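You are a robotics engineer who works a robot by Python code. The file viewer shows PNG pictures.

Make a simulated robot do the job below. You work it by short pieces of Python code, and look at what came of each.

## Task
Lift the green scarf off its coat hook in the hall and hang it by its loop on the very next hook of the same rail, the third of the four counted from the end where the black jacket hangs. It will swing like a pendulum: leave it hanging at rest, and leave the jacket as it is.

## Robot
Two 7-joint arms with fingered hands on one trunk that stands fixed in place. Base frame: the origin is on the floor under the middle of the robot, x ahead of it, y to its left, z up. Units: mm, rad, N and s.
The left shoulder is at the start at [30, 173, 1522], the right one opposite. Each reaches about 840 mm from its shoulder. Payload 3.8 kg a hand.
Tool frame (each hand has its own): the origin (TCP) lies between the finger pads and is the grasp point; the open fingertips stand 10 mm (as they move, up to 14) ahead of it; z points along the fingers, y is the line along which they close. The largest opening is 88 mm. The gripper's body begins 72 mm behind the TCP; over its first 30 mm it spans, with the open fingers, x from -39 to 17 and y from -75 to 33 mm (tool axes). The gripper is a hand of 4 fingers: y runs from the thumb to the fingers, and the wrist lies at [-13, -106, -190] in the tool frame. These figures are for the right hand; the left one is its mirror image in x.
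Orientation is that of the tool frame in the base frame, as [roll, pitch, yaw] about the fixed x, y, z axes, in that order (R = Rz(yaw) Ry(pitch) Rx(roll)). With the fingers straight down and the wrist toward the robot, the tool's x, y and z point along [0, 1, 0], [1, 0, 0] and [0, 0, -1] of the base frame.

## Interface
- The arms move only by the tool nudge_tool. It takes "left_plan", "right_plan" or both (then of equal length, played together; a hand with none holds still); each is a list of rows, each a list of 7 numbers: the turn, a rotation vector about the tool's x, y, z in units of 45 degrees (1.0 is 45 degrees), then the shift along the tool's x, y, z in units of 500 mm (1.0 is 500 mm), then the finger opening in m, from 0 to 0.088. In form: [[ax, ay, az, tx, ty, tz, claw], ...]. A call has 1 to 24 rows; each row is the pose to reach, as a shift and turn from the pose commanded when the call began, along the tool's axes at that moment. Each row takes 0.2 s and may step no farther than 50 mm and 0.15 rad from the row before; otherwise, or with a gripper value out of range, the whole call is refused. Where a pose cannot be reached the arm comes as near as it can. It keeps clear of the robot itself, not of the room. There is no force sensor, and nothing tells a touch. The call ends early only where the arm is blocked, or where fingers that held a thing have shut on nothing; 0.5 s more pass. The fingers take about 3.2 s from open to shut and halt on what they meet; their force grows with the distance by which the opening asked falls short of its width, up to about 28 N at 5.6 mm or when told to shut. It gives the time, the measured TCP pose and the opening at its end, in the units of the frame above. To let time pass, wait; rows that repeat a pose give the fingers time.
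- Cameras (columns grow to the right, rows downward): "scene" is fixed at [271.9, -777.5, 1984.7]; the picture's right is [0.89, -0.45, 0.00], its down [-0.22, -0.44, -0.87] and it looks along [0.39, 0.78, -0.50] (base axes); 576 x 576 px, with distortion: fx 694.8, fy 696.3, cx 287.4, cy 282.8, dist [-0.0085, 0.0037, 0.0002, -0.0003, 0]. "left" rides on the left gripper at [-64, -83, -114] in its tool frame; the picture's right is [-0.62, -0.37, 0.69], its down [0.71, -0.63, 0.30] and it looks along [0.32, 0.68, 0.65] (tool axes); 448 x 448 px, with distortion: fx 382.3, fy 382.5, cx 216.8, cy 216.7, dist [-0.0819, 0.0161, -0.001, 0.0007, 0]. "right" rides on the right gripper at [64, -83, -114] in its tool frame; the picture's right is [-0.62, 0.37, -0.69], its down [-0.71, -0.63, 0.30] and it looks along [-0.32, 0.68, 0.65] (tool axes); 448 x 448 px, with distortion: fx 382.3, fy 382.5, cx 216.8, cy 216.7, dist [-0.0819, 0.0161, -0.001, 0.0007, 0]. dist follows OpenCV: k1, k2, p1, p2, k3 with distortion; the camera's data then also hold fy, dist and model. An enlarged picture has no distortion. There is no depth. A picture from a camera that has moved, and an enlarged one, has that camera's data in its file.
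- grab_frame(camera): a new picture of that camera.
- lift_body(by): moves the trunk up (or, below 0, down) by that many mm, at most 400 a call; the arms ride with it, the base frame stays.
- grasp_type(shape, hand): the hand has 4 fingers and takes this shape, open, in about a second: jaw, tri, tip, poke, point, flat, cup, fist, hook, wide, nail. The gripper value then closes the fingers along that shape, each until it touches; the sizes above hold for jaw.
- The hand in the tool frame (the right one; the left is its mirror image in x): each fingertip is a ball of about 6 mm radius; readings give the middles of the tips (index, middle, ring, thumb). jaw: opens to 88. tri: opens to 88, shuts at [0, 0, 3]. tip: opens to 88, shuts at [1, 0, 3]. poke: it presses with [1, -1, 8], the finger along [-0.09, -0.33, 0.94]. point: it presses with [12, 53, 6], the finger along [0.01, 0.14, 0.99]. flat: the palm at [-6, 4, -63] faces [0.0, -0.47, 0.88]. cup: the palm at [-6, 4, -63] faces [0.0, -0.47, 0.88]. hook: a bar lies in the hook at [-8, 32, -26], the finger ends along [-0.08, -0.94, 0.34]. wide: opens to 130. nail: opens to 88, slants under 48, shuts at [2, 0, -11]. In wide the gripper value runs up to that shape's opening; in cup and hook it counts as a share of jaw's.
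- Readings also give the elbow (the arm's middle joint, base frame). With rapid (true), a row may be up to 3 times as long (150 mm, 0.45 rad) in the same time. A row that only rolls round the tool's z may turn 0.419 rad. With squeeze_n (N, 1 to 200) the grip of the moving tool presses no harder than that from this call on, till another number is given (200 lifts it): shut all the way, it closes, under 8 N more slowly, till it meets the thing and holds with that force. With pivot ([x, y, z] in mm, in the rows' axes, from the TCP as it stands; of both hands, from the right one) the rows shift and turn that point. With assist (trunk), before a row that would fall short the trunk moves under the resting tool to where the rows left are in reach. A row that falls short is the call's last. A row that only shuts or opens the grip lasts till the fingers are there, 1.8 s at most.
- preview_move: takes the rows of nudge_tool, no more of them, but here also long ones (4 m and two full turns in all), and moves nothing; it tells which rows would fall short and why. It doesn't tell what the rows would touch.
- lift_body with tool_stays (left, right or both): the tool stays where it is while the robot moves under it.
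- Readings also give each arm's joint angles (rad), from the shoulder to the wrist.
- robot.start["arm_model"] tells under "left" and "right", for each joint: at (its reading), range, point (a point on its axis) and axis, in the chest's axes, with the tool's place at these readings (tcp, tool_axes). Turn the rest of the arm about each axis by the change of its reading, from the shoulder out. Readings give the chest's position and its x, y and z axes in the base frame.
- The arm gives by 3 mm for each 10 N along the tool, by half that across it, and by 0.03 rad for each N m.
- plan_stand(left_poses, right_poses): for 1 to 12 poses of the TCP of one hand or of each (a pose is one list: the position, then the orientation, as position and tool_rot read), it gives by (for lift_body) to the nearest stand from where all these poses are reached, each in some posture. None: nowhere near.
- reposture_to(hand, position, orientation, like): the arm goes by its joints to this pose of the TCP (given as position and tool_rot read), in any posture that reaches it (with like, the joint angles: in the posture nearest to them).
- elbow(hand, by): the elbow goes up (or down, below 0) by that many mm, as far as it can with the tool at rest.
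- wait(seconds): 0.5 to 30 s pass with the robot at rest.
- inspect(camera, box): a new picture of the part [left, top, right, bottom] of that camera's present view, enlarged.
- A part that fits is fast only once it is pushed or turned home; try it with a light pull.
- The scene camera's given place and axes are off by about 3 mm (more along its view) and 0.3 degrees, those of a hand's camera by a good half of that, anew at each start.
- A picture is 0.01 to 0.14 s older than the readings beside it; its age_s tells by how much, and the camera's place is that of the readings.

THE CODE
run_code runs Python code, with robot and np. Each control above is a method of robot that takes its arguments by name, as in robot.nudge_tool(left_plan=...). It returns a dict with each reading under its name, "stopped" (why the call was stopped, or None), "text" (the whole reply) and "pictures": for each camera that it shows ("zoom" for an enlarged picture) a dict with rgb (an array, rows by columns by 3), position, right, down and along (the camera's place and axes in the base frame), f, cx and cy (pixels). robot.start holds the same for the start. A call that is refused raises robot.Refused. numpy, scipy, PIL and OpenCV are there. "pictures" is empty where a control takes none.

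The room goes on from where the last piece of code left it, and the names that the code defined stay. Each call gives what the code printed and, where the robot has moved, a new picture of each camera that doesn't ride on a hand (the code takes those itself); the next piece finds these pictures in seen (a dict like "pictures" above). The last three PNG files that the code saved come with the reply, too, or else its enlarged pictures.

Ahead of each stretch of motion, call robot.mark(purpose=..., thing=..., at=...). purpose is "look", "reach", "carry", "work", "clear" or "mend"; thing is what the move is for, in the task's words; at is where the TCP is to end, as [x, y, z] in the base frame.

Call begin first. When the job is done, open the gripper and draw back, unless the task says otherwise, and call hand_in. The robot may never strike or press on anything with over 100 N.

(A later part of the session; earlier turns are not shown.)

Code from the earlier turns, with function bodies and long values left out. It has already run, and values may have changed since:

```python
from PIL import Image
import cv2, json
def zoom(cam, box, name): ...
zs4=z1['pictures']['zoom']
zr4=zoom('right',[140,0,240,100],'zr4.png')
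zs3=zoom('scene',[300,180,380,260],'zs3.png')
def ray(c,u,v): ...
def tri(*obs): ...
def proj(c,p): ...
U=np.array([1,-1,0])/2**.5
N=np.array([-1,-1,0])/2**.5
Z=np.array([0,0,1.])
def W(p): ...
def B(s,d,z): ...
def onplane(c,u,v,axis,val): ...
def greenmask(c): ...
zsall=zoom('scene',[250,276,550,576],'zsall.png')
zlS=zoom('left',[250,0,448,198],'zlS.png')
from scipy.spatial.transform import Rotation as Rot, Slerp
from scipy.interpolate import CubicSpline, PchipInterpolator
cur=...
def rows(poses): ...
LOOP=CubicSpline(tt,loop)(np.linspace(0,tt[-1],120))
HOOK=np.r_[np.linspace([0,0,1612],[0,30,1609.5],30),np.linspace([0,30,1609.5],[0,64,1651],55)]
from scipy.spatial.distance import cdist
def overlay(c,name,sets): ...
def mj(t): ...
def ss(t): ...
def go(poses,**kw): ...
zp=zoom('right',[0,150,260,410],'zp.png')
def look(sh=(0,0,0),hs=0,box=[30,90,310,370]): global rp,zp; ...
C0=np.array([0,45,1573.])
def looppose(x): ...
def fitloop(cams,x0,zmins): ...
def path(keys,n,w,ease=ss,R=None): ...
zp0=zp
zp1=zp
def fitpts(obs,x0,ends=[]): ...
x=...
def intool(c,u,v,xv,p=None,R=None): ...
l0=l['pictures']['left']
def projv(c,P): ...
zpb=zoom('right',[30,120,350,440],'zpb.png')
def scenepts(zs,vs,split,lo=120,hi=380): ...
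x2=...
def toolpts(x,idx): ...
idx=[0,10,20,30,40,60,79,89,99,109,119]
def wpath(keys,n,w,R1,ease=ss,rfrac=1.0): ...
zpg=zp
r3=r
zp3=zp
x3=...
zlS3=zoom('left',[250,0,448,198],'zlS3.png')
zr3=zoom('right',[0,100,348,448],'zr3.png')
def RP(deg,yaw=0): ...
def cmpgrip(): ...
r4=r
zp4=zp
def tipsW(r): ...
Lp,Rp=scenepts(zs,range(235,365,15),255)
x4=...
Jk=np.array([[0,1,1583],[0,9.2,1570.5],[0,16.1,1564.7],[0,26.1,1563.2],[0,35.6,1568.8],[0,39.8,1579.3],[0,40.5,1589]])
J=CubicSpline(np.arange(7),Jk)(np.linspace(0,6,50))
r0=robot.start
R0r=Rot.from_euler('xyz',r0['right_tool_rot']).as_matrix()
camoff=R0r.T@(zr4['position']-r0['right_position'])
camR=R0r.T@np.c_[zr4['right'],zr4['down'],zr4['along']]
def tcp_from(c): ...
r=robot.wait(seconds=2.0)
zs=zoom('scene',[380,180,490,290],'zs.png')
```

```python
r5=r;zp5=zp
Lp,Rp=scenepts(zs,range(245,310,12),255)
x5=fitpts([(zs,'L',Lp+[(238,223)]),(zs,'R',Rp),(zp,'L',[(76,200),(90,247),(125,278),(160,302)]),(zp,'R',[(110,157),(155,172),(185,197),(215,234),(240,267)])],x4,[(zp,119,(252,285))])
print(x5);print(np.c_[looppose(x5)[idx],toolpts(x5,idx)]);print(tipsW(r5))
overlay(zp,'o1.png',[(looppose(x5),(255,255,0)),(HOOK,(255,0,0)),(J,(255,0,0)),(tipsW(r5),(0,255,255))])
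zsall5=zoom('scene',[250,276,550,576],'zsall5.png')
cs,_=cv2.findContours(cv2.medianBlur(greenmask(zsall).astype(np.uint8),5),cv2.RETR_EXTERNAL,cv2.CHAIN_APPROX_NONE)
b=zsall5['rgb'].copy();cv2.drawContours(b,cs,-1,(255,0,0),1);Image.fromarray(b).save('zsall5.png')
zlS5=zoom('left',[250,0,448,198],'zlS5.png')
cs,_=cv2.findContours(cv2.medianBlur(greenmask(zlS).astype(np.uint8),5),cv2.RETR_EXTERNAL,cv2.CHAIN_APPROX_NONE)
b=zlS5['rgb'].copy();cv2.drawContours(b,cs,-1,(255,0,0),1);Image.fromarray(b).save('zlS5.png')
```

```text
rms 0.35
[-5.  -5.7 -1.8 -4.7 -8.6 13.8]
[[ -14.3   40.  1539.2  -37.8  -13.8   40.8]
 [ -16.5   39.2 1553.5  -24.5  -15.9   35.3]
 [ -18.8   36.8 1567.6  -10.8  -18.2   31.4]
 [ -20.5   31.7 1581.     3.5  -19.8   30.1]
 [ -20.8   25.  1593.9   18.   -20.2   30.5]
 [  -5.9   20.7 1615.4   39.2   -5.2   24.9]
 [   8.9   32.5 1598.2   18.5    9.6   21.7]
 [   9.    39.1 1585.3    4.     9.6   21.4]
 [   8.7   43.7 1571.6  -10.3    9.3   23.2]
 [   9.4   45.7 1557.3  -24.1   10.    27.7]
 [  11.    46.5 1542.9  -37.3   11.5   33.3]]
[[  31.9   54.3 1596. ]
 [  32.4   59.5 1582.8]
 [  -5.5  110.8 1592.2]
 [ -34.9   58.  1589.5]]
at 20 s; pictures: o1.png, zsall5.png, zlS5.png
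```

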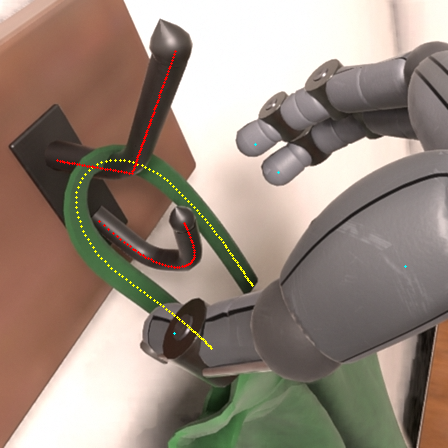

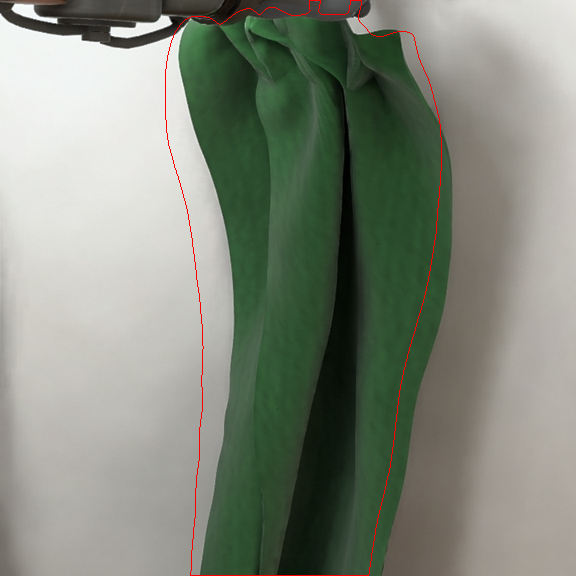

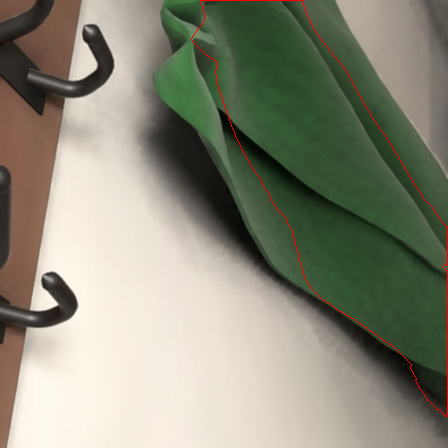

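```python
M=np.c_[U,N,Z]
def Rloop(x): return M@Rot.from_rotvec(np.radians(x[3:])).as_matrix()@M.T
L5=looppose(x5);ctr=(L5[26]+L5[93])/2
R3=Rloop(np.r_[0,0,0,0,-6,10.])@RP(25)
G3=B(*ctr)+R3@np.array([0,3.5,10.])
print(ctr,W(G3),np.array([R3.T@(B(*p)-G3) for p in L5[[0,20,26,32,60,87,93,99,119]]]))
robot.mark(purpose='mend',thing="green scarf's loop",at=[float(v) for v in G3])
poses=wpath([W(G3-R3[:,2]*16),W(G3)],6,0.055,R3,rfrac=.8)
for p,R,w in poses: print(np.array([R.T@(B(*q)-p) for q in L5[[26,93]]]).ravel())
pv=robot.preview_move(right_plan=rows(poses+[(B(0,50,1580),RP(38),.02),(B(0,110,1640),RP(38),.02),(B(-125,110,1640),RP(38),.02),(B(-125,40,1575),RP(30),.02)]))['text'];print(pv)
```

```text
[  -5.6   37.7 1577.9] [  -0.1   29.4 1574.1] [[-35.8 -15.7   2.1]
 [ -8.6 -17.6  -7.6]
 [ -0.  -18.4  -8.8]
 [  8.6 -19.   -8.8]
 [ 41.2  -2.9 -10.4]
 [  8.7  11.9 -11.3]
 [  0.   11.4 -11.2]
 [ -8.5  10.9  -9.9]
 [-35.7  10.6  -0. ]]
[ -0.1 -19.9  27.    0.4   8.9  19.2]
[ -0.1 -18.9  19.7   0.3  10.2  13.3]
[ -0.1 -18.   10.3   0.2  11.5   5.7]
[ -0.1 -17.6   0.9   0.1  12.1  -2. ]
[ -0.  -18.   -6.1   0.   11.8  -8.5]
[ -0.  -18.4  -8.8   0.   11.4 -11.2]
every row is in reach
right fingertips at the last pose, as now bent (base frame): [[721.0, -89.0, 1580.0], [717.0, -94.0, 1567.0], [654.0, -102.0, 1580.0], [672.0, -45.0, 1574.0]]
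at 20 s; pictures: scene
```

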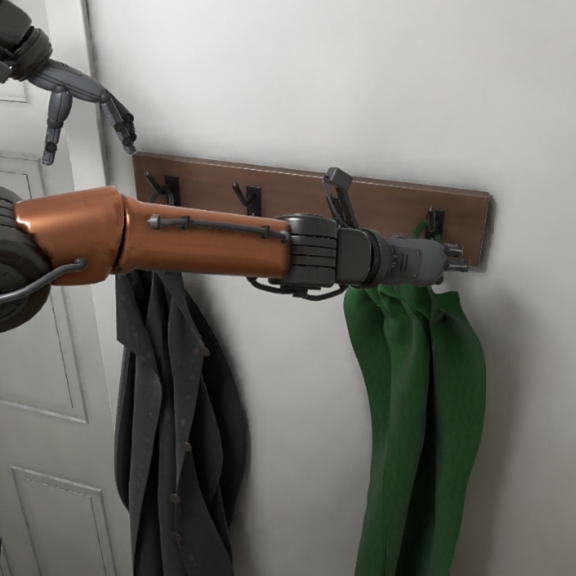

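```python
zc=zoom('scene',[290,150,410,270],'zc.png')
Rm=Rot.from_euler('xyz',r['right_tool_rot']).as_matrix()
box=np.array([camoff+camR@np.array([a,b,c]) for a in np.linspace(-15,15,5) for b in np.linspace(-15,15,5) for c in (0,-12,-25)])
corn=np.array([camoff+camR@np.array([a,b,c]) for a in (-15,15) for b in (-15,15) for c in (0,-25)])
overlay(zc,'zc.png',[([W(r['right_position']+Rm@q) for q in corn],(255,0,0)),([W(r['right_position']+Rm@camoff)],(0,255,255))])
for pit,rol,yaw in [(25,-6,14),(22,-3,13),(20,-3,13),(20,-2,12)]:
    R_=Rloop(np.r_[0,0,0,0,rol,yaw])@RP(pit);G_=B(*ctr)+R_@np.array([0,3.5,10.])
    print(pit,rol,yaw,W(G_+R_@camoff),cdist([W(G_+R_@q) for q in box],HOOK+[-125.3,0,0]).min())
```

```text
25 -6 14 [-109.6   83.4 1669.6] 11.4239249243199
22 -3 13 [-104.8   90.8 1670.8] 18.56585894212453
20 -3 13 [-105.4   94.1 1668.2] 18.953528381321718
20 -2 12 [-102.9   95.9 1669.8] 22.400524713394123
at 20 s; pictures: zc.png
```

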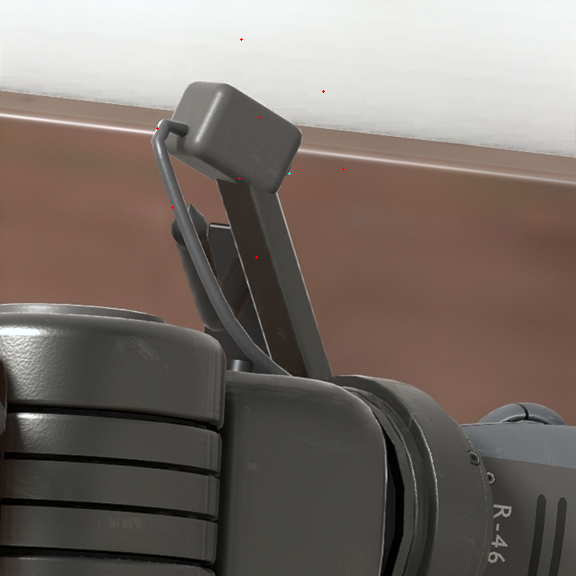

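```python
R3=Rloop(np.r_[0,0,0,0,-3.5,13.5])@RP(22)
G3=B(*ctr)+R3@np.array([0,3.,10.5])
robot.mark(purpose='mend',thing="green scarf's loop",at=[float(v) for v in G3])
poses=wpath([W(G3-R3[:,2]*16),W(G3)],6,0.055,R3,rfrac=.8)+[(G3,R3,0.016)]*2
r=go(poses,squeeze_n=15);print(r['chest position'],r['left_position'])
look()
zs=zoom('scene',[380,180,490,290],'zs.png');cmpgrip()
```

```text
t 22.7 W [  -0.4   27.2 1576.3] cmd [  -0.2   29.  1574.2] roterr [ 0.2  0.1 -0.2] w 26.4
[[6.2, 16.0, 1.7], [-7.9, 14.7, 2.2], [-21.4, -3.4, -51.2], [1.8, -18.9, 1.1]] [-0.161, 0.859, -0.113, 1.15, 0.958, -0.349, 0.152] [291.5, -199.4, 1707.0]
[0.9, 1.0, 1522.4] [424.4, 62.5, 1701.9]
at 23 s; pictures: scene, zp.png, zs.png, o1.png
```

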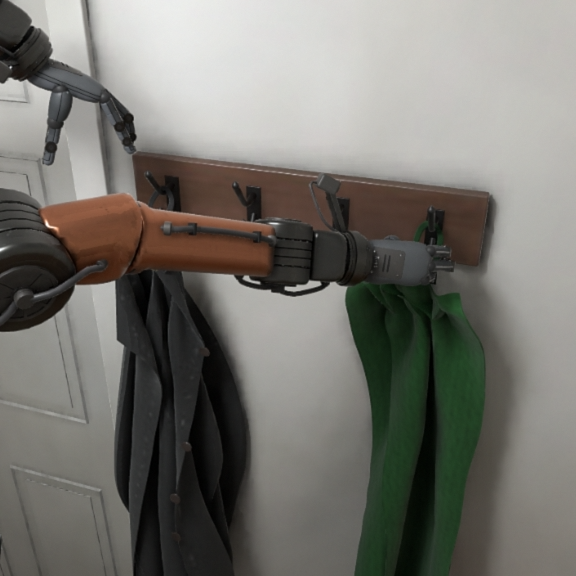

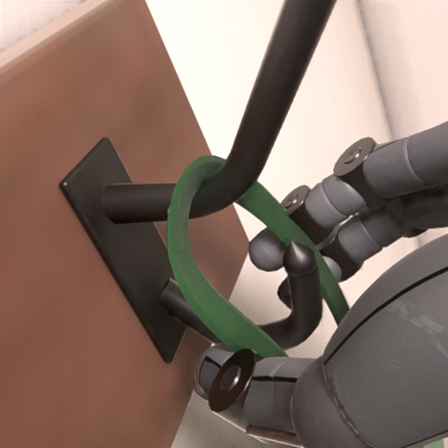

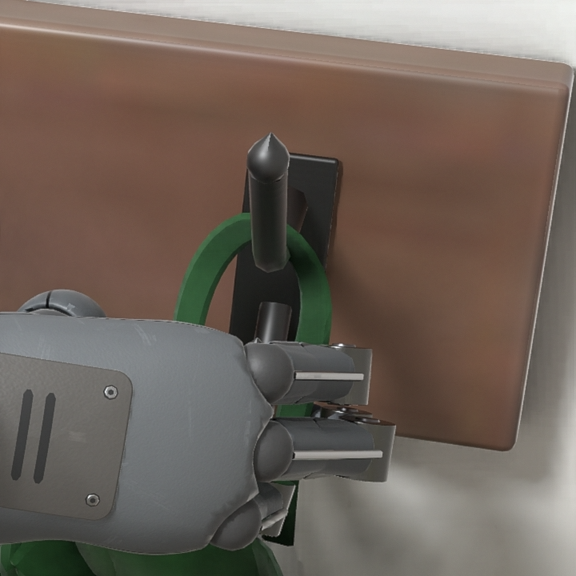

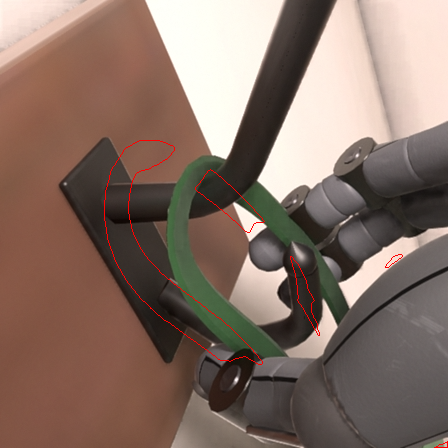

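```python
r6=r;zp6=zp;zpg=zp
Lp,Rp=scenepts(zs,range(250,320,12),265)
x6=fitpts([(zs,'L',Lp+[(240,228)]),(zs,'R',Rp+[(315,330)]),(zp,'L',[(180,215),(188,272),(215,310),(250,340)]),(zp,'R',[(255,197),(283,227),(330,288),(339,310)])],x5,[(zs,119,(280,542))])
print(x6);print(np.c_[looppose(x6)[idx],toolpts(x6,idx)]);print(tipsW(r6))
overlay(zp,'o1.png',[(looppose(x6),(255,255,0)),(HOOK,(255,0,0)),(J,(255,0,0)),(tipsW(r6),(0,255,255))])
def xf(x,P): return (np.array(P,float)-C0)@Rot.from_rotvec(np.radians(x[3:])).as_matrix().T+C0+x[:3]
PL=np.array([[s,d,1549] for s in (-6,0,6) for d in range(10,62,2)],float)
Rm=Rot.from_euler('xyz',r['right_tool_rot']).as_matrix();pm=np.array(r['right_position'])
toT=lambda P:np.array([Rm.T@(B(*p)-pm) for p in P])
LT=toT(looppose(x6));PT=toT(xf(x6,PL));Rrel=Rm.T@Rloop(x6)
def hand_for(apex,tilt,roll=0,twist=0):
    R=Rloop(np.r_[0,0,0,tilt,roll,twist])@Rrel.T
    return B(*apex)-R@((LT[59]+LT[60])/2),R
for ap,t,ro,tw in [((-1,23,1616),x6[3],x6[4],x6[5]),((0,24,1619),3,-2,6),((0,26,1621),10,0,0),((0,28,1625),12,0,0),((0,42,1644),12,0,0),((0,57,1661),10,0,0),((0,68,1670),6,0,0),((0,86,1672),4,0,0)]:
    p,R=hand_for(ap,t,ro,tw)
    Lw=np.array([W(p+R@q) for q in LT]);Pw=np.array([W(p+R@q) for q in PT])
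    print(ap,W(p),'pitch',np.degrees(np.arcsin(-R[2,2])).round(1),'loop-prong',cdist(Lw,HOOK).min().round(1),'loop-J',cdist(Lw,J).min().round(1),'plate-J',cdist(Pw,J).min().round(1),Pw[26],'cam',cdist([W(p+R@q) for q in box],HOOK+[-125.3,0,0]).min().round(1))
```

```text
rms 0.3
[-3.8 -8.3 -3.7 -9.3 -4.5 13.9]
[[ -15.    34.7 1538.   -38.7  -14.9    3.9]
 [ -16.3   35.1 1552.4  -25.5  -15.2   -2.1]
 [ -17.7   33.9 1566.8  -11.8  -15.9   -6.6]
 [ -18.6   30.  1580.7    2.5  -16.8   -8.4]
 [ -18.2   24.5 1594.1   17.   -16.8   -8.3]
 [  -2.    22.  1614.9   37.7   -0.4   -9.8]
 [  11.8   32.1 1595.9   16.7   14.2   -8.7]
 [  11.1   37.6 1582.5    2.2   13.9   -8.9]
 [  10.    41.  1568.4  -12.1   12.7   -7. ]
 [   9.8   41.7 1554.   -25.8   11.8   -2.5]
 [  10.5   41.2 1539.5  -39.    11.5    3.5]]
[[  15.8   27.1 1582.4]
 [  14.2   31.5 1569.1]
 [ -16.3   80.5 1575. ]
 [ -18.4   21.2 1576.4]]
(-1, 23, 1616) [   1.4   28.4 1577.5] pitch 21.5 loop-prong 6.0 loop-J 12.2 plate-J 14.4 [   8.5    0.8 1552.8] cam 19.0
(0, 24, 1619) [   1.4   37.2 1582.4] pitch 34.1 loop-prong 9.0 loop-J 15.0 plate-J 10.8 [   3.5   14.9 1552. ] cam 42.0
(0, 26, 1621) [   1.4   43.5 1586.2] pitch 41.2 loop-prong 10.4 loop-J 17.9 plate-J 9.6 [  -0.    24.9 1553.3] cam 57.8
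(0, 28, 1625) [   1.4   46.7 1590.8] pitch 43.2 loop-prong 11.4 loop-J 21.0 plate-J 6.5 [  -0.    29.3 1557.3] cam 62.5
(0, 42, 1644) [   1.4   60.7 1609.8] pitch 43.2 loop-prong 12.3 loop-J 40.0 plate-J 4.0 [  -0.    43.3 1576.3] cam 83.0
(0, 57, 1661) [   1.4   74.5 1626.2] pitch 41.2 loop-prong 12.0 loop-J 57.6 plate-J 16.0 [  -0.    55.9 1593.3] cam 103.2
(0, 68, 1670) [   1.4   83.  1634. ] pitch 37.2 loop-prong 19.0 loop-J 65.5 plate-J 25.6 [  -0.    62.2 1602.5] cam 115.5
(0, 86, 1672) [   1.4   99.7 1635.5] pitch 35.2 loop-prong 30.4 loop-J 80.8 plate-J 40.6 [  -0.    77.9 1604.8] cam 127.8
at 23 s; pictures: o1.png
```

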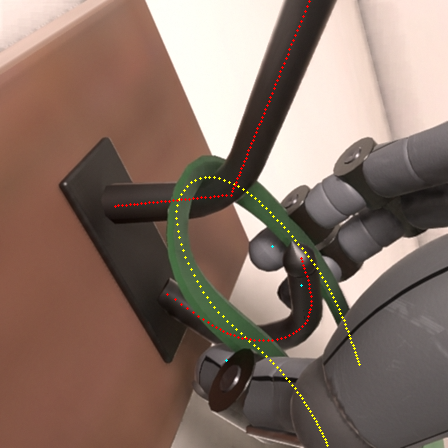

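```python
robot.mark(purpose='carry',thing='green scarf',at=[float(v) for v in B(-124,38,1580)])
p,R=hand_for((0,27,1619.5),12);p1,_=hand_for((0,24.5,1617),1,-2,7)
print(W(p),W(p1),R.T@(B(0,64,1651)-p))
poses=wpath([W(p1)-[0,0,.7],W(p)],10,0.016,R)
pv=robot.preview_move(right_plan=rows(poses))['text'];print(pv)
if pv.startswith('every'):
    r=go(poses);print(r['chest position'],r['left_position'])
    look()
    zs=zoom('scene',[380,180,490,290],'zs.png');cmpgrip()
```

```text
[   1.4   45.7 1585.3] [   1.3   36.5 1579.9] [ 35.3  -1.8 -58.3]
every row is in reach
right fingertips at the last pose, as now bent (base frame): [[795.0, -171.0, 1589.0], [787.0, -176.0, 1579.0], [740.0, -198.0, 1606.0], [767.0, -149.0, 1585.0]]
t 25.1 W [  -0.1   44.1 1585. ] cmd [   1.4   45.7 1585.3] roterr [0.  0.3 0.1] w 25.9
[[6.5, 16.7, 2.1], [-8.3, 15.5, 1.8], [-21.3, -2.7, -54.6], [-1.9, -17.3, 0.8]] [0.08, 0.911, 0.408, 0.787, 2.155, -0.606, -1.691] [306.9, -240.3, 1679.8]
[0.5, 0.5, 1521.2] [426.7, 61.7, 1700.4]
at 25 s; pictures: scene, zp.png, zs.png, o1.png
```

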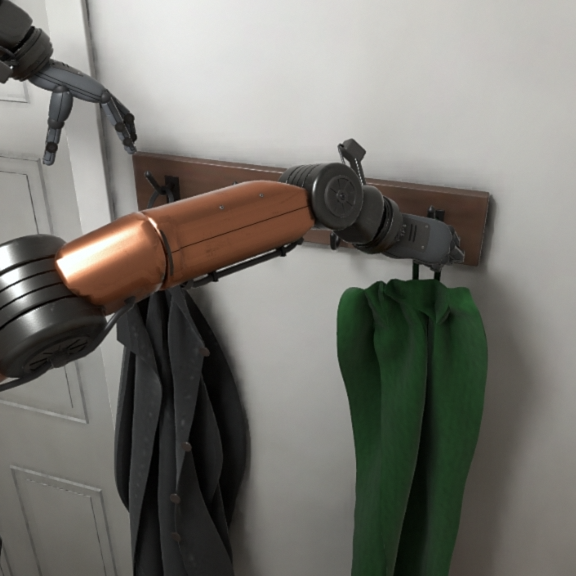

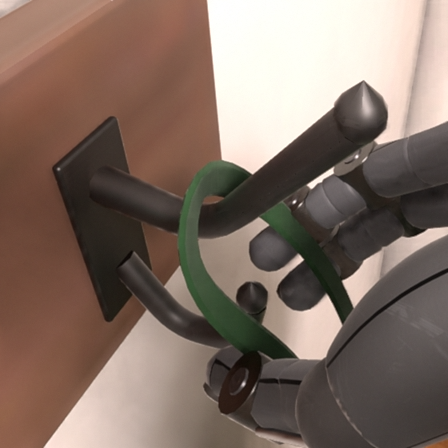

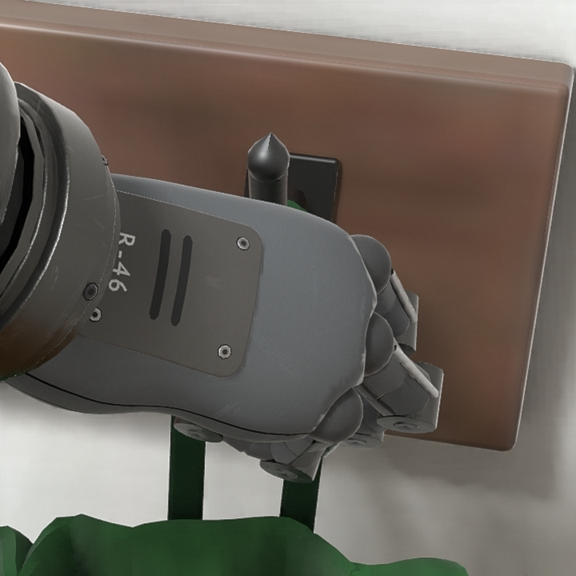

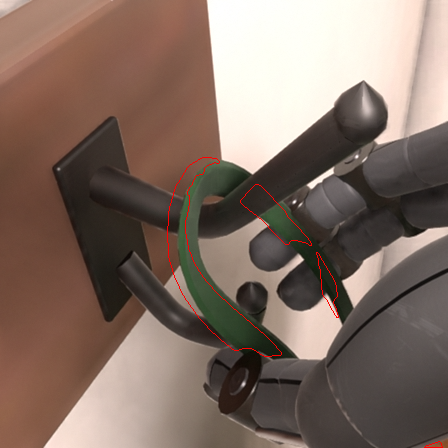

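```python
x7=fitpts([(zs,'L',[(189,440),(186,480),(184,510)]),(zs,'R',[(302,485),(298,512)]),(zp,'L',[(195,200),(190,245),(201,292),(232,326),(262,346)]),(zp,'R',[(240,178),(281,221),(310,252),(330,283),(343,308)])],np.array([0,10,8,10,0,0.]))
print(x7);print(np.c_[looppose(x7)[idx],toolpts(x7,idx)])
w7=W(cur['p']);R7=cur['R'].copy()
r=go(wpath([w7+[0,5,6],w7+[0,16,20]],7,0.016,R7));print(r['chest position'],r['left_position'])
look()
zs=zoom('scene',[380,180,490,290],'zs.png');cmpgrip()
```

```text
rms 0.6
[ 1.1 10.7  9.8  6.9 -3.8  1.2]
[[ -10.3   65.  1552.9  -37.7  -10.5    6.7]
 [ -11.5   61.6 1566.9  -25.1  -11.6   -0.3]
 [ -13.1   56.7 1580.5  -11.8  -13.2   -5.9]
 [ -14.8   49.2 1592.7    2.3  -14.9   -8.8]
 [ -15.6   40.2 1604.    16.7  -15.5   -9.9]
 [  -0.4   28.6 1622.3   37.8   -0.1  -14.1]
 [  15.3   40.7 1606.1   17.6   15.4  -12.1]
 [  15.8   49.8 1594.8    3.1   15.7  -11.1]
 [  15.4   57.2 1582.4  -11.    15.3   -8. ]
 [  15.4   62.  1568.7  -24.3   15.3   -2.3]
 [  16.    65.5 1554.7  -37.    15.8    4.7]]
t 27.1 W [  -0.1   60.4 1605.5] cmd [   1.4   61.7 1605.3] roterr [-0.1 -0.1 -0. ] w 25.2
[[7.1, 15.9, 3.0], [-8.1, 13.9, 2.2], [-21.3, -2.7, -54.6], [-0.4, -17.6, 0.7]] [0.101, 0.859, 0.433, 0.817, 2.168, -0.634, -1.717] [296.7, -246.8, 1692.0]
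[0.2, 0.9, 1521.2] [426.4, 62.2, 1700.4]
at 27 s; pictures: scene, zp.png, zs.png, o1.png
```

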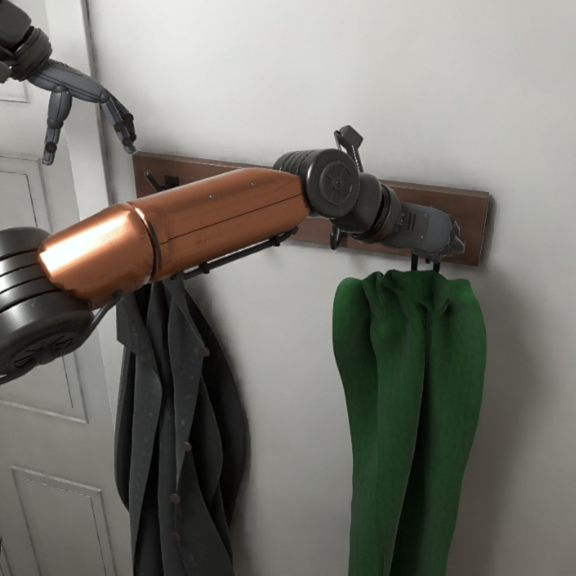

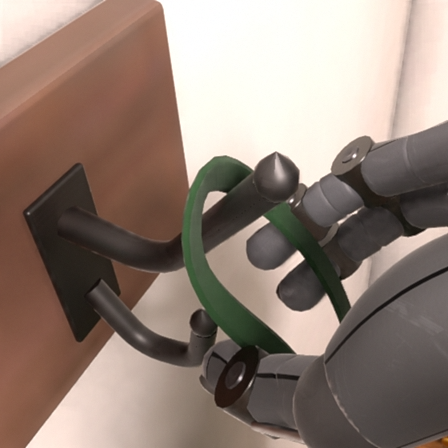

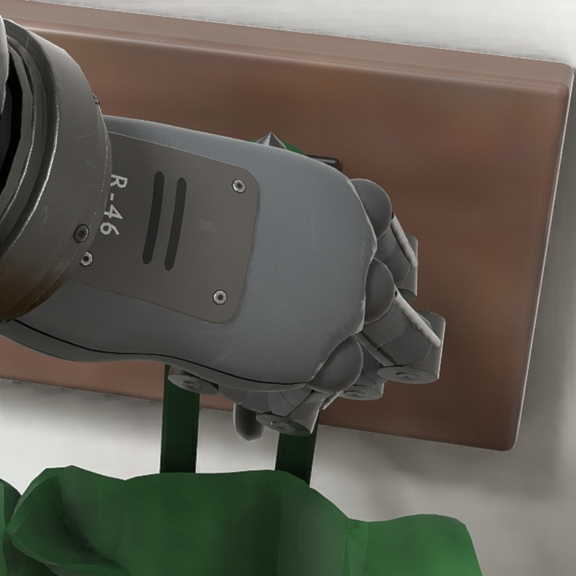

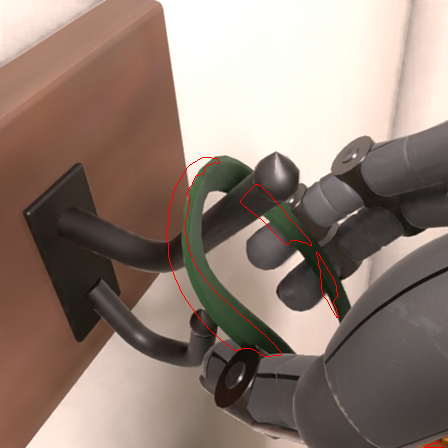

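```python
w8=W(cur['p']);zp8=zp;zpg=zp
poses=[]
K=np.array([[0,0],[16,23],[27,29],[38,30.]]);t=np.r_[0,np.cumsum(np.linalg.norm(np.diff(K,axis=0),axis=1))];f=PchipInterpolator(t/t[-1],K)
for i in range(1,25):
    dz=f(ss(min(1,i/11)));s=-125.3*ss(np.clip((i-7)/17,0,1))
    poses.append((B(*(w8+[s,*dz])),R7,0.016))
pv=robot.preview_move(right_plan=rows(poses))['text'];print(pv)
if pv.startswith('every'):
    r=go(poses);print(r['chest position'],r['left_position'])
    look()
    zs=zoom('scene',[270,160,400,290],'zs.png');cmpgrip()
```

```text
every row is in reach
right fingertips at the last pose, as now bent (base frame): [[669.0, -119.0, 1639.0], [660.0, -126.0, 1629.0], [613.0, -150.0, 1658.0], [641.0, -101.0, 1635.0]]
t 32.3 W [-126.9   99.8 1635.5] cmd [-123.9   99.7 1635.3] roterr [-0.2 -0.2 -0.2] w 25.2
[[7.1, 16.6, 1.9], [-8.1, 13.9, 2.2], [-21.3, -2.7, -54.6], [-1.3, -18.2, 1.0]] [-0.058, 0.431, 0.25, 1.499, 1.946, -0.525, -1.176] [195.0, -253.2, 1790.9]
[0.2, 0.7, 1521.0] [426.3, 61.9, 1700.4]
at 32 s; pictures: scene, zp.png, zs.png, o1.png
```

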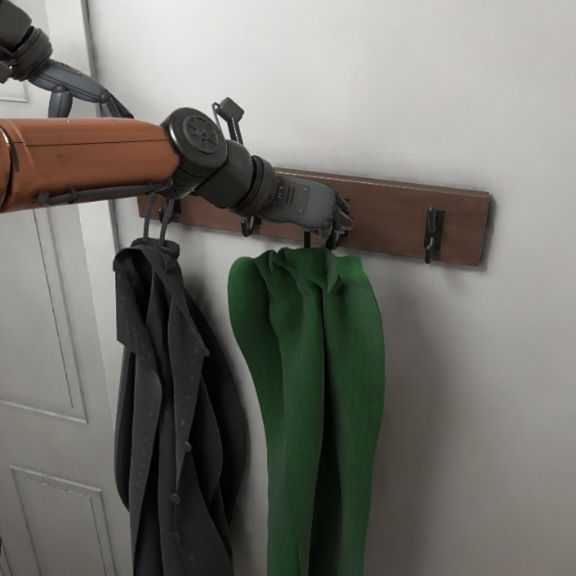

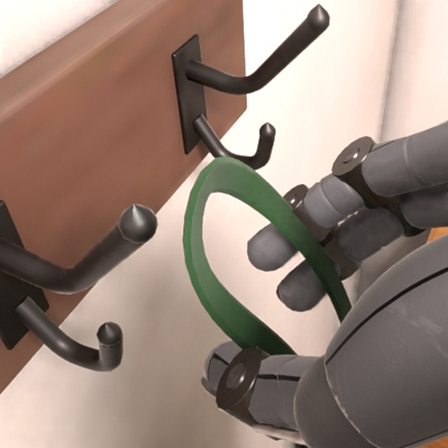

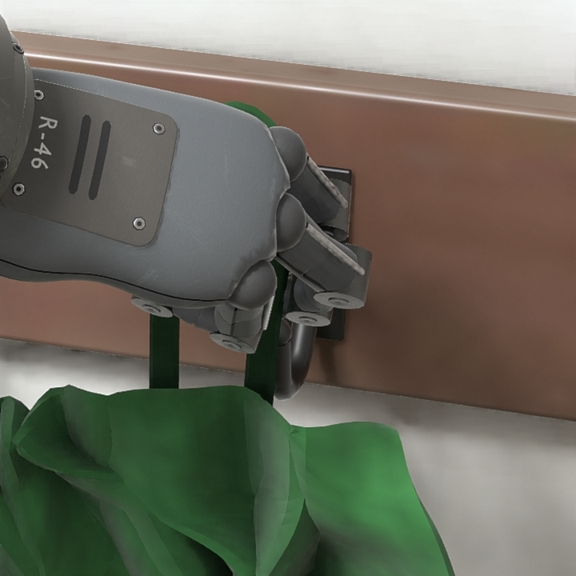

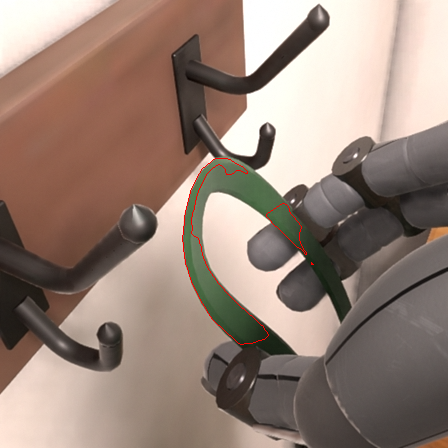

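```python
x9=fitpts([(zs,'L',[(165,325),(164,355),(164,382)]),(zs,'R',[(262,355),(259,383),(262,119)]),(zp,'L',[(200,200),(194,245),(205,292),(235,324),(265,345)]),(zp,'R',[(243,180),(283,221),(311,252),(331,283),(343,308)])],x7+[-125,54,50,0,0,0])
print(x9);print(np.c_[looppose(x9)[idx],toolpts(x9,idx)])
print('tip3',[ (W(p),e) for p,e in [tri((zs3,212,125),(zp,138,224))]],'tip4',[(W(p),e) for p,e in [tri((zs4,269,103),(zp,317,18))]], tcp_from(zp))
H3=HOOK+[-125.4,0,0]
overlay(zp,'o1.png',[(looppose(x9),(255,255,0)),(H3,(255,0,0)),(HOOK,(255,0,0))]);overlay(zs,'o2.png',[(looppose(x9),(255,255,0)),(H3,(255,0,0))])
for ds in (0,2,4):
    print(ds,[cdist(looppose(x9)+[ds,*sh],H3).min().round(1) for sh in [(0,0),(-11,-1),(-22,-6),(-30,-16),(-38,-27),(-49,-42),(-54,-50),(-58,-55)]])
```

```text
rms 0.58
[-124.9   66.9   61.5    6.4   -3.4   -0.9]
[[-136.2  121.4 1604.6  -37.1   -9.8    5.7]
 [-137.4  118.  1618.7  -24.6  -10.9   -1.6]
 [-139.1  113.3 1632.3  -11.4  -12.5   -7.4]
 [-141.   106.  1644.6    2.6  -14.2  -10.6]
 [-142.    97.1 1656.    17.   -15.   -11.9]
 [-127.    85.1 1674.2   38.3    0.2  -15.9]
 [-111.    96.5 1657.8   18.3   16.   -13.1]
 [-110.4  105.5 1646.4    3.8   16.4  -11.8]
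 [-110.5  112.8 1634.   -10.3   16.1   -8.5]
 [-110.5  117.6 1620.3  -23.5   16.    -2.6]
 [-109.9  120.9 1606.2  -36.    16.5    4.7]]
tip3 [(array([-124.9,   63.2, 1650.9]), [1.2, 1.2])] tip4 [(array([   0.1,   63.5, 1652.1]), [1.2, 1.2])] [-125.5   98.6 1636.5]
0 [np.float64(31.3), np.float64(23.8), np.float64(15.3), np.float64(10.4), np.float64(9.8), np.float64(9.1), np.float64(8.1), np.float64(8.0)]
2 [np.float64(31.3), np.float64(23.9), np.float64(15.6), np.float64(11.3), np.float64(10.7), np.float64(9.7), np.float64(8.5), np.float64(8.4)]
4 [np.float64(31.1), np.float64(23.1), np.float64(14.2), np.float64(9.8), np.float64(9.3), np.float64(8.7), np.float64(7.8), np.float64(7.7)]
at 32 s; pictures: o1.png, o2.png
```

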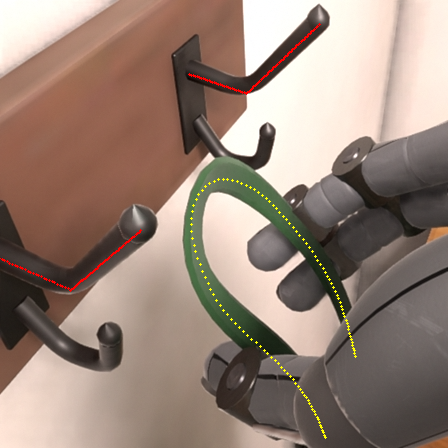

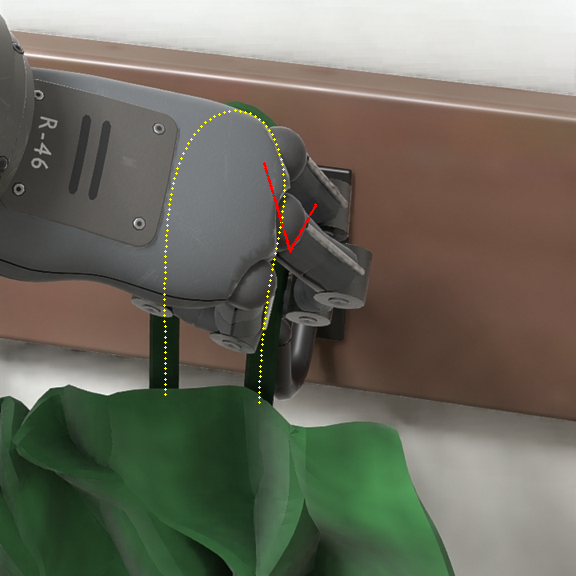

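```python
ap=(looppose(x9)[59]+looppose(x9)[60])/2; pc=cur['p'].copy(); apT=R7.T@(B(*ap)-pc)
K=np.array([(0,0,0),(.7,-11,-1),(1,-22,-5),(1,-30,-13),(1,-38,-24),(1,-50,-41),(1,-57,-52),(1,-61,-58.)])
t=np.r_[0,np.cumsum(np.linalg.norm(np.diff(K,axis=0),axis=1))];f=PchipInterpolator(t/t[-1],K)
poses=[];n=18
for i in range(1,n+1):
    R=Rloop(np.r_[0,0,0,-6*ss(np.clip((i-11)/7,0,1)),0,0])@R7
    poses.append((B(*(ap+f(ss(i/n))))-R@apT,R,0.016))
robot.mark(purpose='carry',thing='green scarf',at=[float(v) for v in poses[-1][0]])
pv=robot.preview_move(right_plan=rows(poses))['text'];print(pv)
if pv.startswith('every'):
    r=go(poses);print(r['chest position'],r['left_position'])
    look((-125.4,0,0),-125.4)
    zs=zoom('scene',[280,170,400,290],'zs.png')
```

```text
every row is in reach
right fingertips at the last pose, as now bent (base frame): [[715.0, -75.0, 1581.0], [707.0, -80.0, 1569.0], [658.0, -106.0, 1593.0], [686.0, -55.0, 1575.0]]
t 36.1 W [-124.    50.6 1593.3] cmd [-122.9   34.5 1576. ] roterr [-1.  -1.4 -1. ] w 21.7
[[6.4, 15.2, 2.8], [-7.7, 10.0, 0.0], [-21.8, -4.4, -55.7], [-0.1, -16.9, 1.4]] [-0.194, 0.597, 0.073, 1.442, 1.669, -0.396, -0.808] [235.5, -218.8, 1768.3]
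[-5.8, -2.4, 1521.5] [419.2, 60.8, 1702.6]
at 36 s; pictures: scene, zp.png, o1.png, zs.png
```

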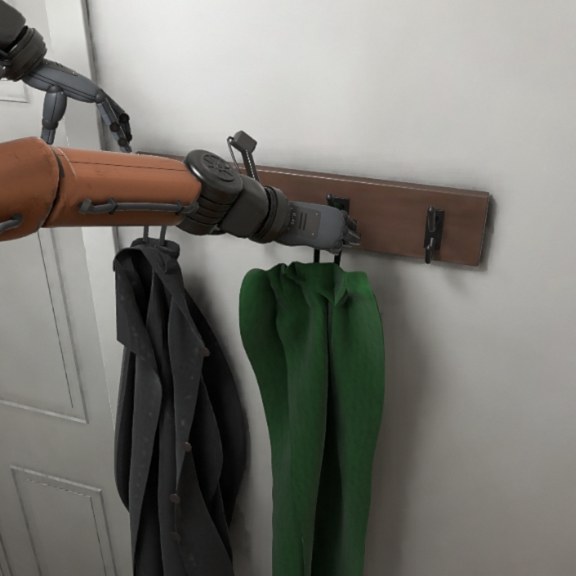

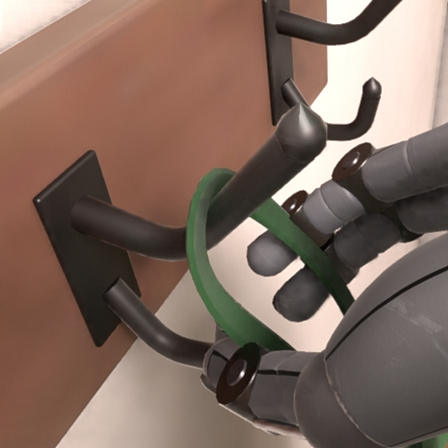

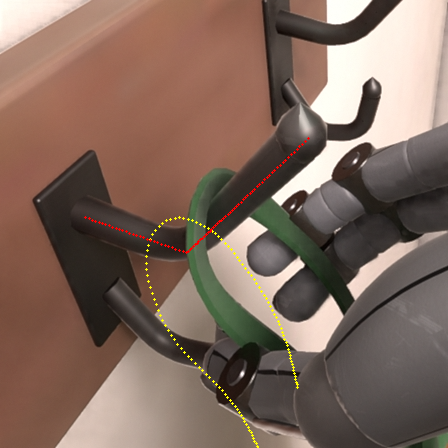

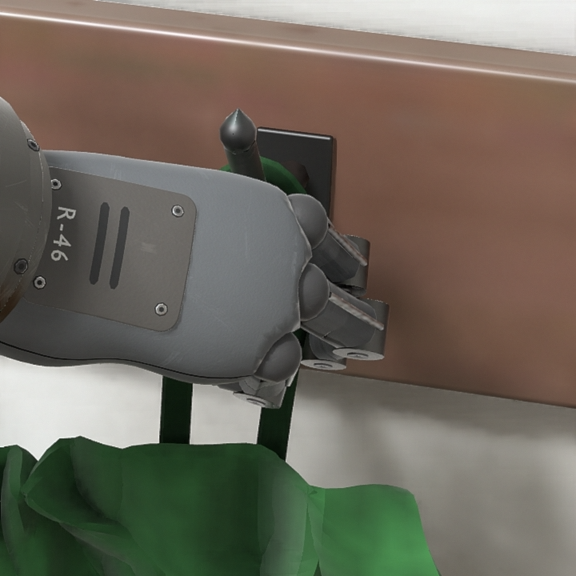

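```python
r10=r;zp10=zp
print(r['text'])
x10=fitpts([(zs,'L',[(177,385),(176,410),(175,438)]),(zs,'R',[(277,420),(274,442),(277,172)]),(zp,'L',[(200,205),(196,250),(207,293),(236,325),(266,346)]),(zp,'R',[(262,208),(285,228),(311,256),(331,283),(343,302)])],np.array([-125,15,20,3,0,0.]))
print(x10);print(np.c_[looppose(x10)[idx],toolpts(x10,idx)]);print(tipsW(r))
J3=J+[-125.4,0,0]
overlay(zp,'o1.png',[(looppose(x10),(255,255,0)),(H3,(255,0,0)),(J3,(255,0,0)),(tipsW(r),(0,255,255))])
def inv(x,P): return (np.array(P,float)-C0-x[:3])@Rot.from_rotvec(np.radians(x[3:])).as_matrix()+C0
im=np.full((900,800,3),255,np.uint8);sc_=7
def pp(q): return (int((q[1]+30)*sc_),int((1650-q[2])*sc_))
x8=x7+[0,16.5,20.5,-.5,0,0]
free=[np.zeros(6),x,x2,x4,x5,x6]+[x6+(x7-x6)*a for a in np.linspace(0,1,8)]+[x7+(x8-x7)*a for a in np.linspace(0,1.6,16)]
for xx in free:
    for q in inv(xx,np.r_[J,HOOK]): cv2.circle(im,pp(q),int(3.7*sc_),(200,230,200),-1)
for q in inv(x3,np.r_[J,HOOK]): cv2.circle(im,pp(q),2,(255,0,0),-1)
for q in inv(x10,np.r_[J3,H3]): cv2.circle(im,pp(q),2,(0,0,255),-1)
for q in inv(x7,np.r_[J,HOOK]): cv2.circle(im,pp(q),1,(0,150,150),-1)
for q in inv(x8,np.r_[J,HOOK]): cv2.circle(im,pp(q),1,(150,150,0),-1)
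for q in np.r_[J,HOOK]: cv2.circle(im,pp(q),1,(0,0,0),-1)
for q in LOOP: cv2.circle(im,pp(q),2,(0,120,0),-1)
Image.fromarray(im).save('carve.png')
zl10=zoom('left',[150,0,400,250],'zl10.png')
Rm=Rot.from_euler('xyz',r['right_tool_rot']).as_matrix()
print('cam',W(r['right_position']+Rm@camoff),'hook2 tip in tool',Rm.T@(B(-250.5,64,1651)-r['right_position']))
```

```text
time: 36.1
left_position: [419.2, 60.8, 1702.6]
left_tool_rot: [3.138, -0.001, 1.572]
left_width: 87.6
left_shape: jaw
left_fingertips: [[-4.9, 49.0, 2.0], [9.5, 49.8, 3.5], [23.2, 50.9, 0.3], [0.7, -50.1, 1.6]]
left_joint angles: [-0.651, 0.084, -0.005, 1.625, -0.693, 1.143, 0.731]
left_elbow: [79.4, 246.9, 1833.7]
right_position: [687.5, -80.3, 1593.3]
right_tool_rot: [3.102, -0.896, 0.831]
right_width: 21.7
right_shape: tri
right_fingertips: [[6.4, 15.2, 2.8], [-7.7, 10.0, 0.0], [-21.8, -4.4, -55.7], [-0.1, -16.9, 1.4]]
right_joint angles: [-0.194, 0.597, 0.073, 1.442, 1.669, -0.396, -0.808]
right_elbow: [235.5, -218.8, 1768.3]
right joints allow a turn about the tool's z of: [1.222, 0.0]
trunk travel left (down, up): [-529.0, 61.0]
chest position: [-5.8, -2.4, 1521.5]
chest axes: [[1.0, -0.0004, 0.0039], [0.0004, 1.0, 0.0023], [-0.0039, -0.0023, 1.0]]
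rms 0.46
[-124.5   20.5   17.2    7.9   -0.8   -4.3]
[[-136.7   76.5 1561.2  -40.8  -13.8   -0.2]
 [-137.4   72.8 1575.2  -27.6  -14.1   -6.1]
 [-138.7   67.8 1588.8  -13.8  -15.   -10.6]
 [-140.4   60.3 1601.     0.5  -16.3  -12.4]
 [-141.4   51.  1612.1   14.9  -16.9  -12.1]
 [-126.2   37.7 1629.3   36.2   -1.1  -12.4]
 [-110.4   48.7 1612.4   15.7   14.1  -10.4]
 [-109.8   57.9 1601.3    1.2   14.3  -10.6]
 [-110.2   65.6 1589.   -13.1   13.5   -9. ]
 [-110.5   70.8 1575.5  -26.9   12.8   -4.5]
 [-110.4   74.5 1561.5  -40.1   12.5    1.3]]
[[-109.    44.2 1596.9]
 [-113.8   55.3 1587.5]
 [-128.   107.8 1610.9]
 [-140.9   49.8 1591.9]]
cam [-209.5  102.2 1712.1] hook2 tip in tool [  40.3 -125.2  -47. ]
at 36 s; pictures: o1.png, carve.png, zl10.png
```

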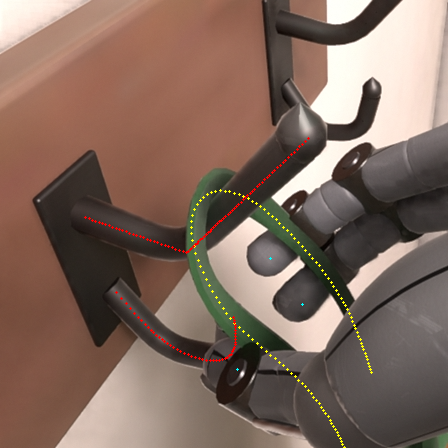

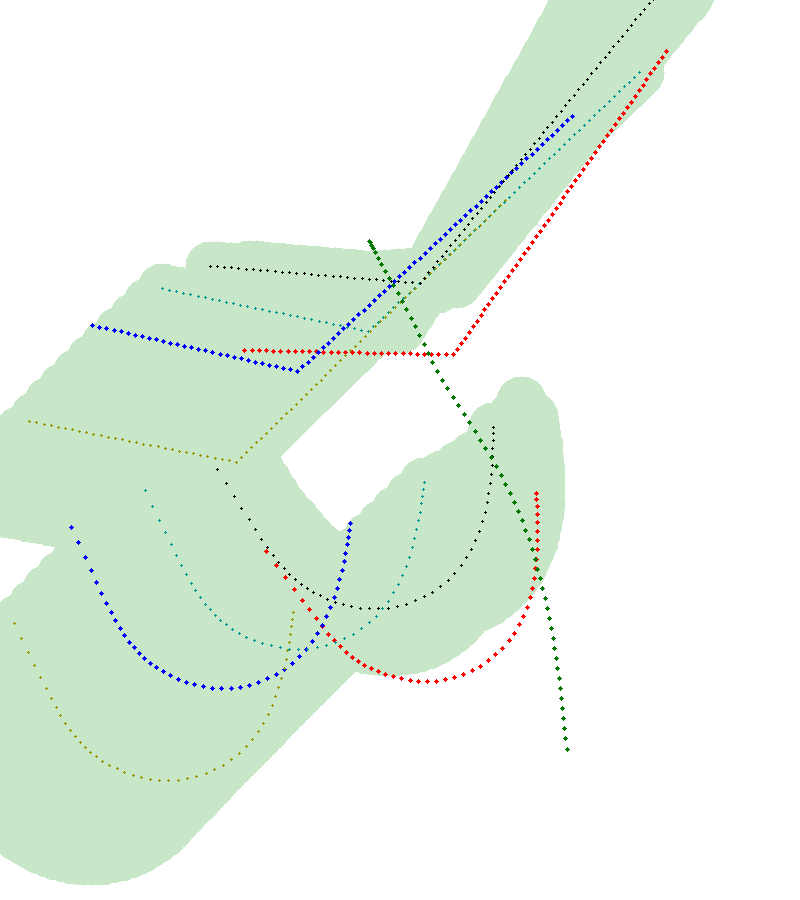

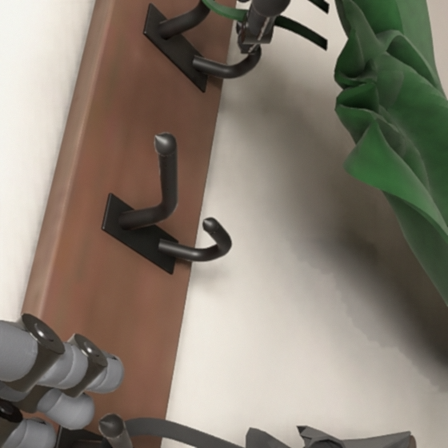

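```python
R10=cur['R'].copy()
robot.mark(purpose='mend',thing='green scarf',at=[float(v) for v in B(-122.7,55,1604)])
r=go([(B(*p),R10,.016) for p in [(-122.9,39,1581),(-122.8,46,1588.5),(-122.7,52,1595.5),(-122.7,54.5,1601),(-122.7,55,1604)]]);print(r['chest position'],r['left_position'])
look((-125.4,0,0),-125.4)
zs=zoom('scene',[280,170,400,290],'zs.png');cmpgrip()
zl=zoom('left',[225,0,345,120],'zl.png')
```

```text
t 37.6 W [-123.5   55.8 1604.7] cmd [-122.7   55.  1604. ] roterr [ 0.1 -0.2  0.1] w 21.7
[[6.1, 16.6, 2.8], [-8.3, 11.5, 1.1], [-21.9, -2.8, -54.9], [-1.2, -15.1, 0.6]] [-0.162, 0.545, 0.105, 1.475, 1.723, -0.38, -0.846] [224.4, -227.7, 1773.9]
[0.4, 0.8, 1521.8] [426.0, 63.1, 1700.7]
at 38 s; pictures: scene, zs.png, o1.png, zl.png
```

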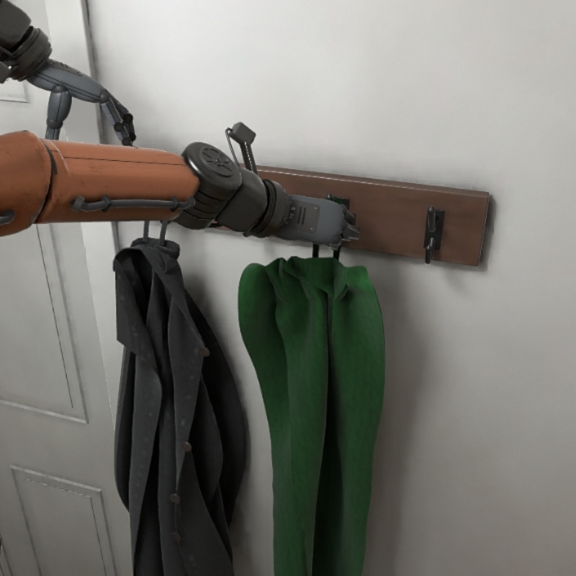

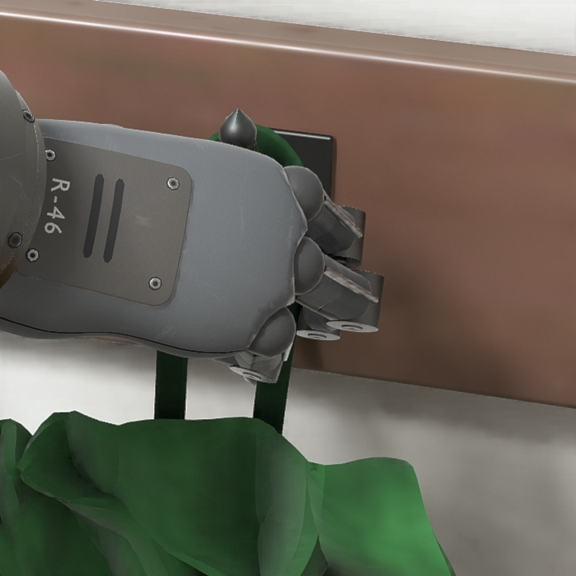

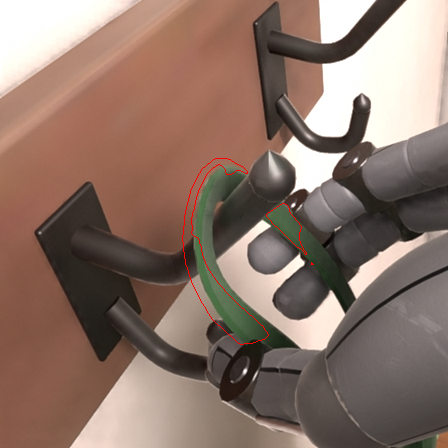

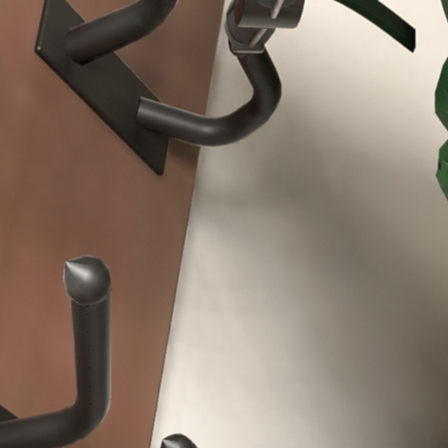

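```python
x11=fitpts([(zs,'L',[(172,360),(171,385),(170,412)]),(zs,'R',[(273,395),(270,416),(272,138)]),(zp,'L',[(208,205),(205,250),(217,293),(245,323),(272,343)]),(zp,'R',[(232,180),(288,222),(313,252),(333,280),(345,302)]),(zl,'L',[(365,8),(390,21)])],x10+[0,5,11,0,0,0],[(zl,0,(415,39))])
print(x11);print(np.c_[looppose(x11)[idx],toolpts(x11,idx)]);print(tipsW(r))
overlay(zp,'o1.png',[(looppose(x11),(255,255,0)),(H3,(255,0,0)),(J3,(255,0,0)),(tipsW(r),(0,255,255))])
im2=im.copy()
for sh,col in [((0,0,0),(255,0,255)),((0,-8,-9),(255,128,0)),((0,-16,-18),(128,0,128))]:
    xx=x11+np.r_[sh,0,0,0]
    for q in inv(xx,np.r_[J3,H3]): cv2.circle(im2,pp(q),2,col,-1)
    print(sh,inv(xx,J3[-1:]),inv(x7,J[-1:]),inv(x8,J[-1:]),inv(x10,J3[-1:]))
Image.fromarray(im2).save('carve.png')
```

```text
rms 0.75
[-123.5   27.4   28.     6.1    1.8   -4.2]
[[-137.    82.5 1572.3  -41.8  -13.9   -1.3]
 [-137.    79.3 1586.4  -28.7  -13.9   -7.3]
 [-137.7   74.6 1600.1  -14.9  -14.5  -12. ]
 [-138.8   67.5 1612.7   -0.6  -15.5  -13.9]
 [-139.3   58.6 1624.1   13.8  -15.8  -13.8]
 [-123.3   45.8 1640.9   34.8    0.3  -14.1]
 [-108.3   56.3 1623.    14.1   15.1  -11.8]
 [-108.3   65.3 1611.6   -0.4   15.1  -11.9]
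 [-109.2   72.6 1599.2  -14.7   14.   -10.2]
 [-110.1   77.3 1585.5  -28.5   13.    -5.6]
 [-110.7   80.6 1571.4  -41.7   12.5    0.3]]
[[-107.    49.6 1607.8]
 [-112.    59.8 1597.4]
 [-125.2  112.7 1620.7]
 [-138.6   56.3 1603.4]]
(0, 0, 0) [[   0.8   11.9 1564.4]] [[  -0.9   30.7 1581.1]] [[  -2.6   12.  1562.4]] [[   1.    20.1 1575.2]]
(0, -8, -9) [[  -0.1   20.8 1572.5]] [[  -0.9   30.7 1581.1]] [[  -2.6   12.  1562.4]] [[   1.    20.1 1575.2]]
(0, -16, -18) [[  -1.    29.7 1580.6]] [[  -0.9   30.7 1581.1]] [[  -2.6   12.  1562.4]] [[   1.    20.1 1575.2]]
at 38 s; pictures: o1.png, carve.png
```

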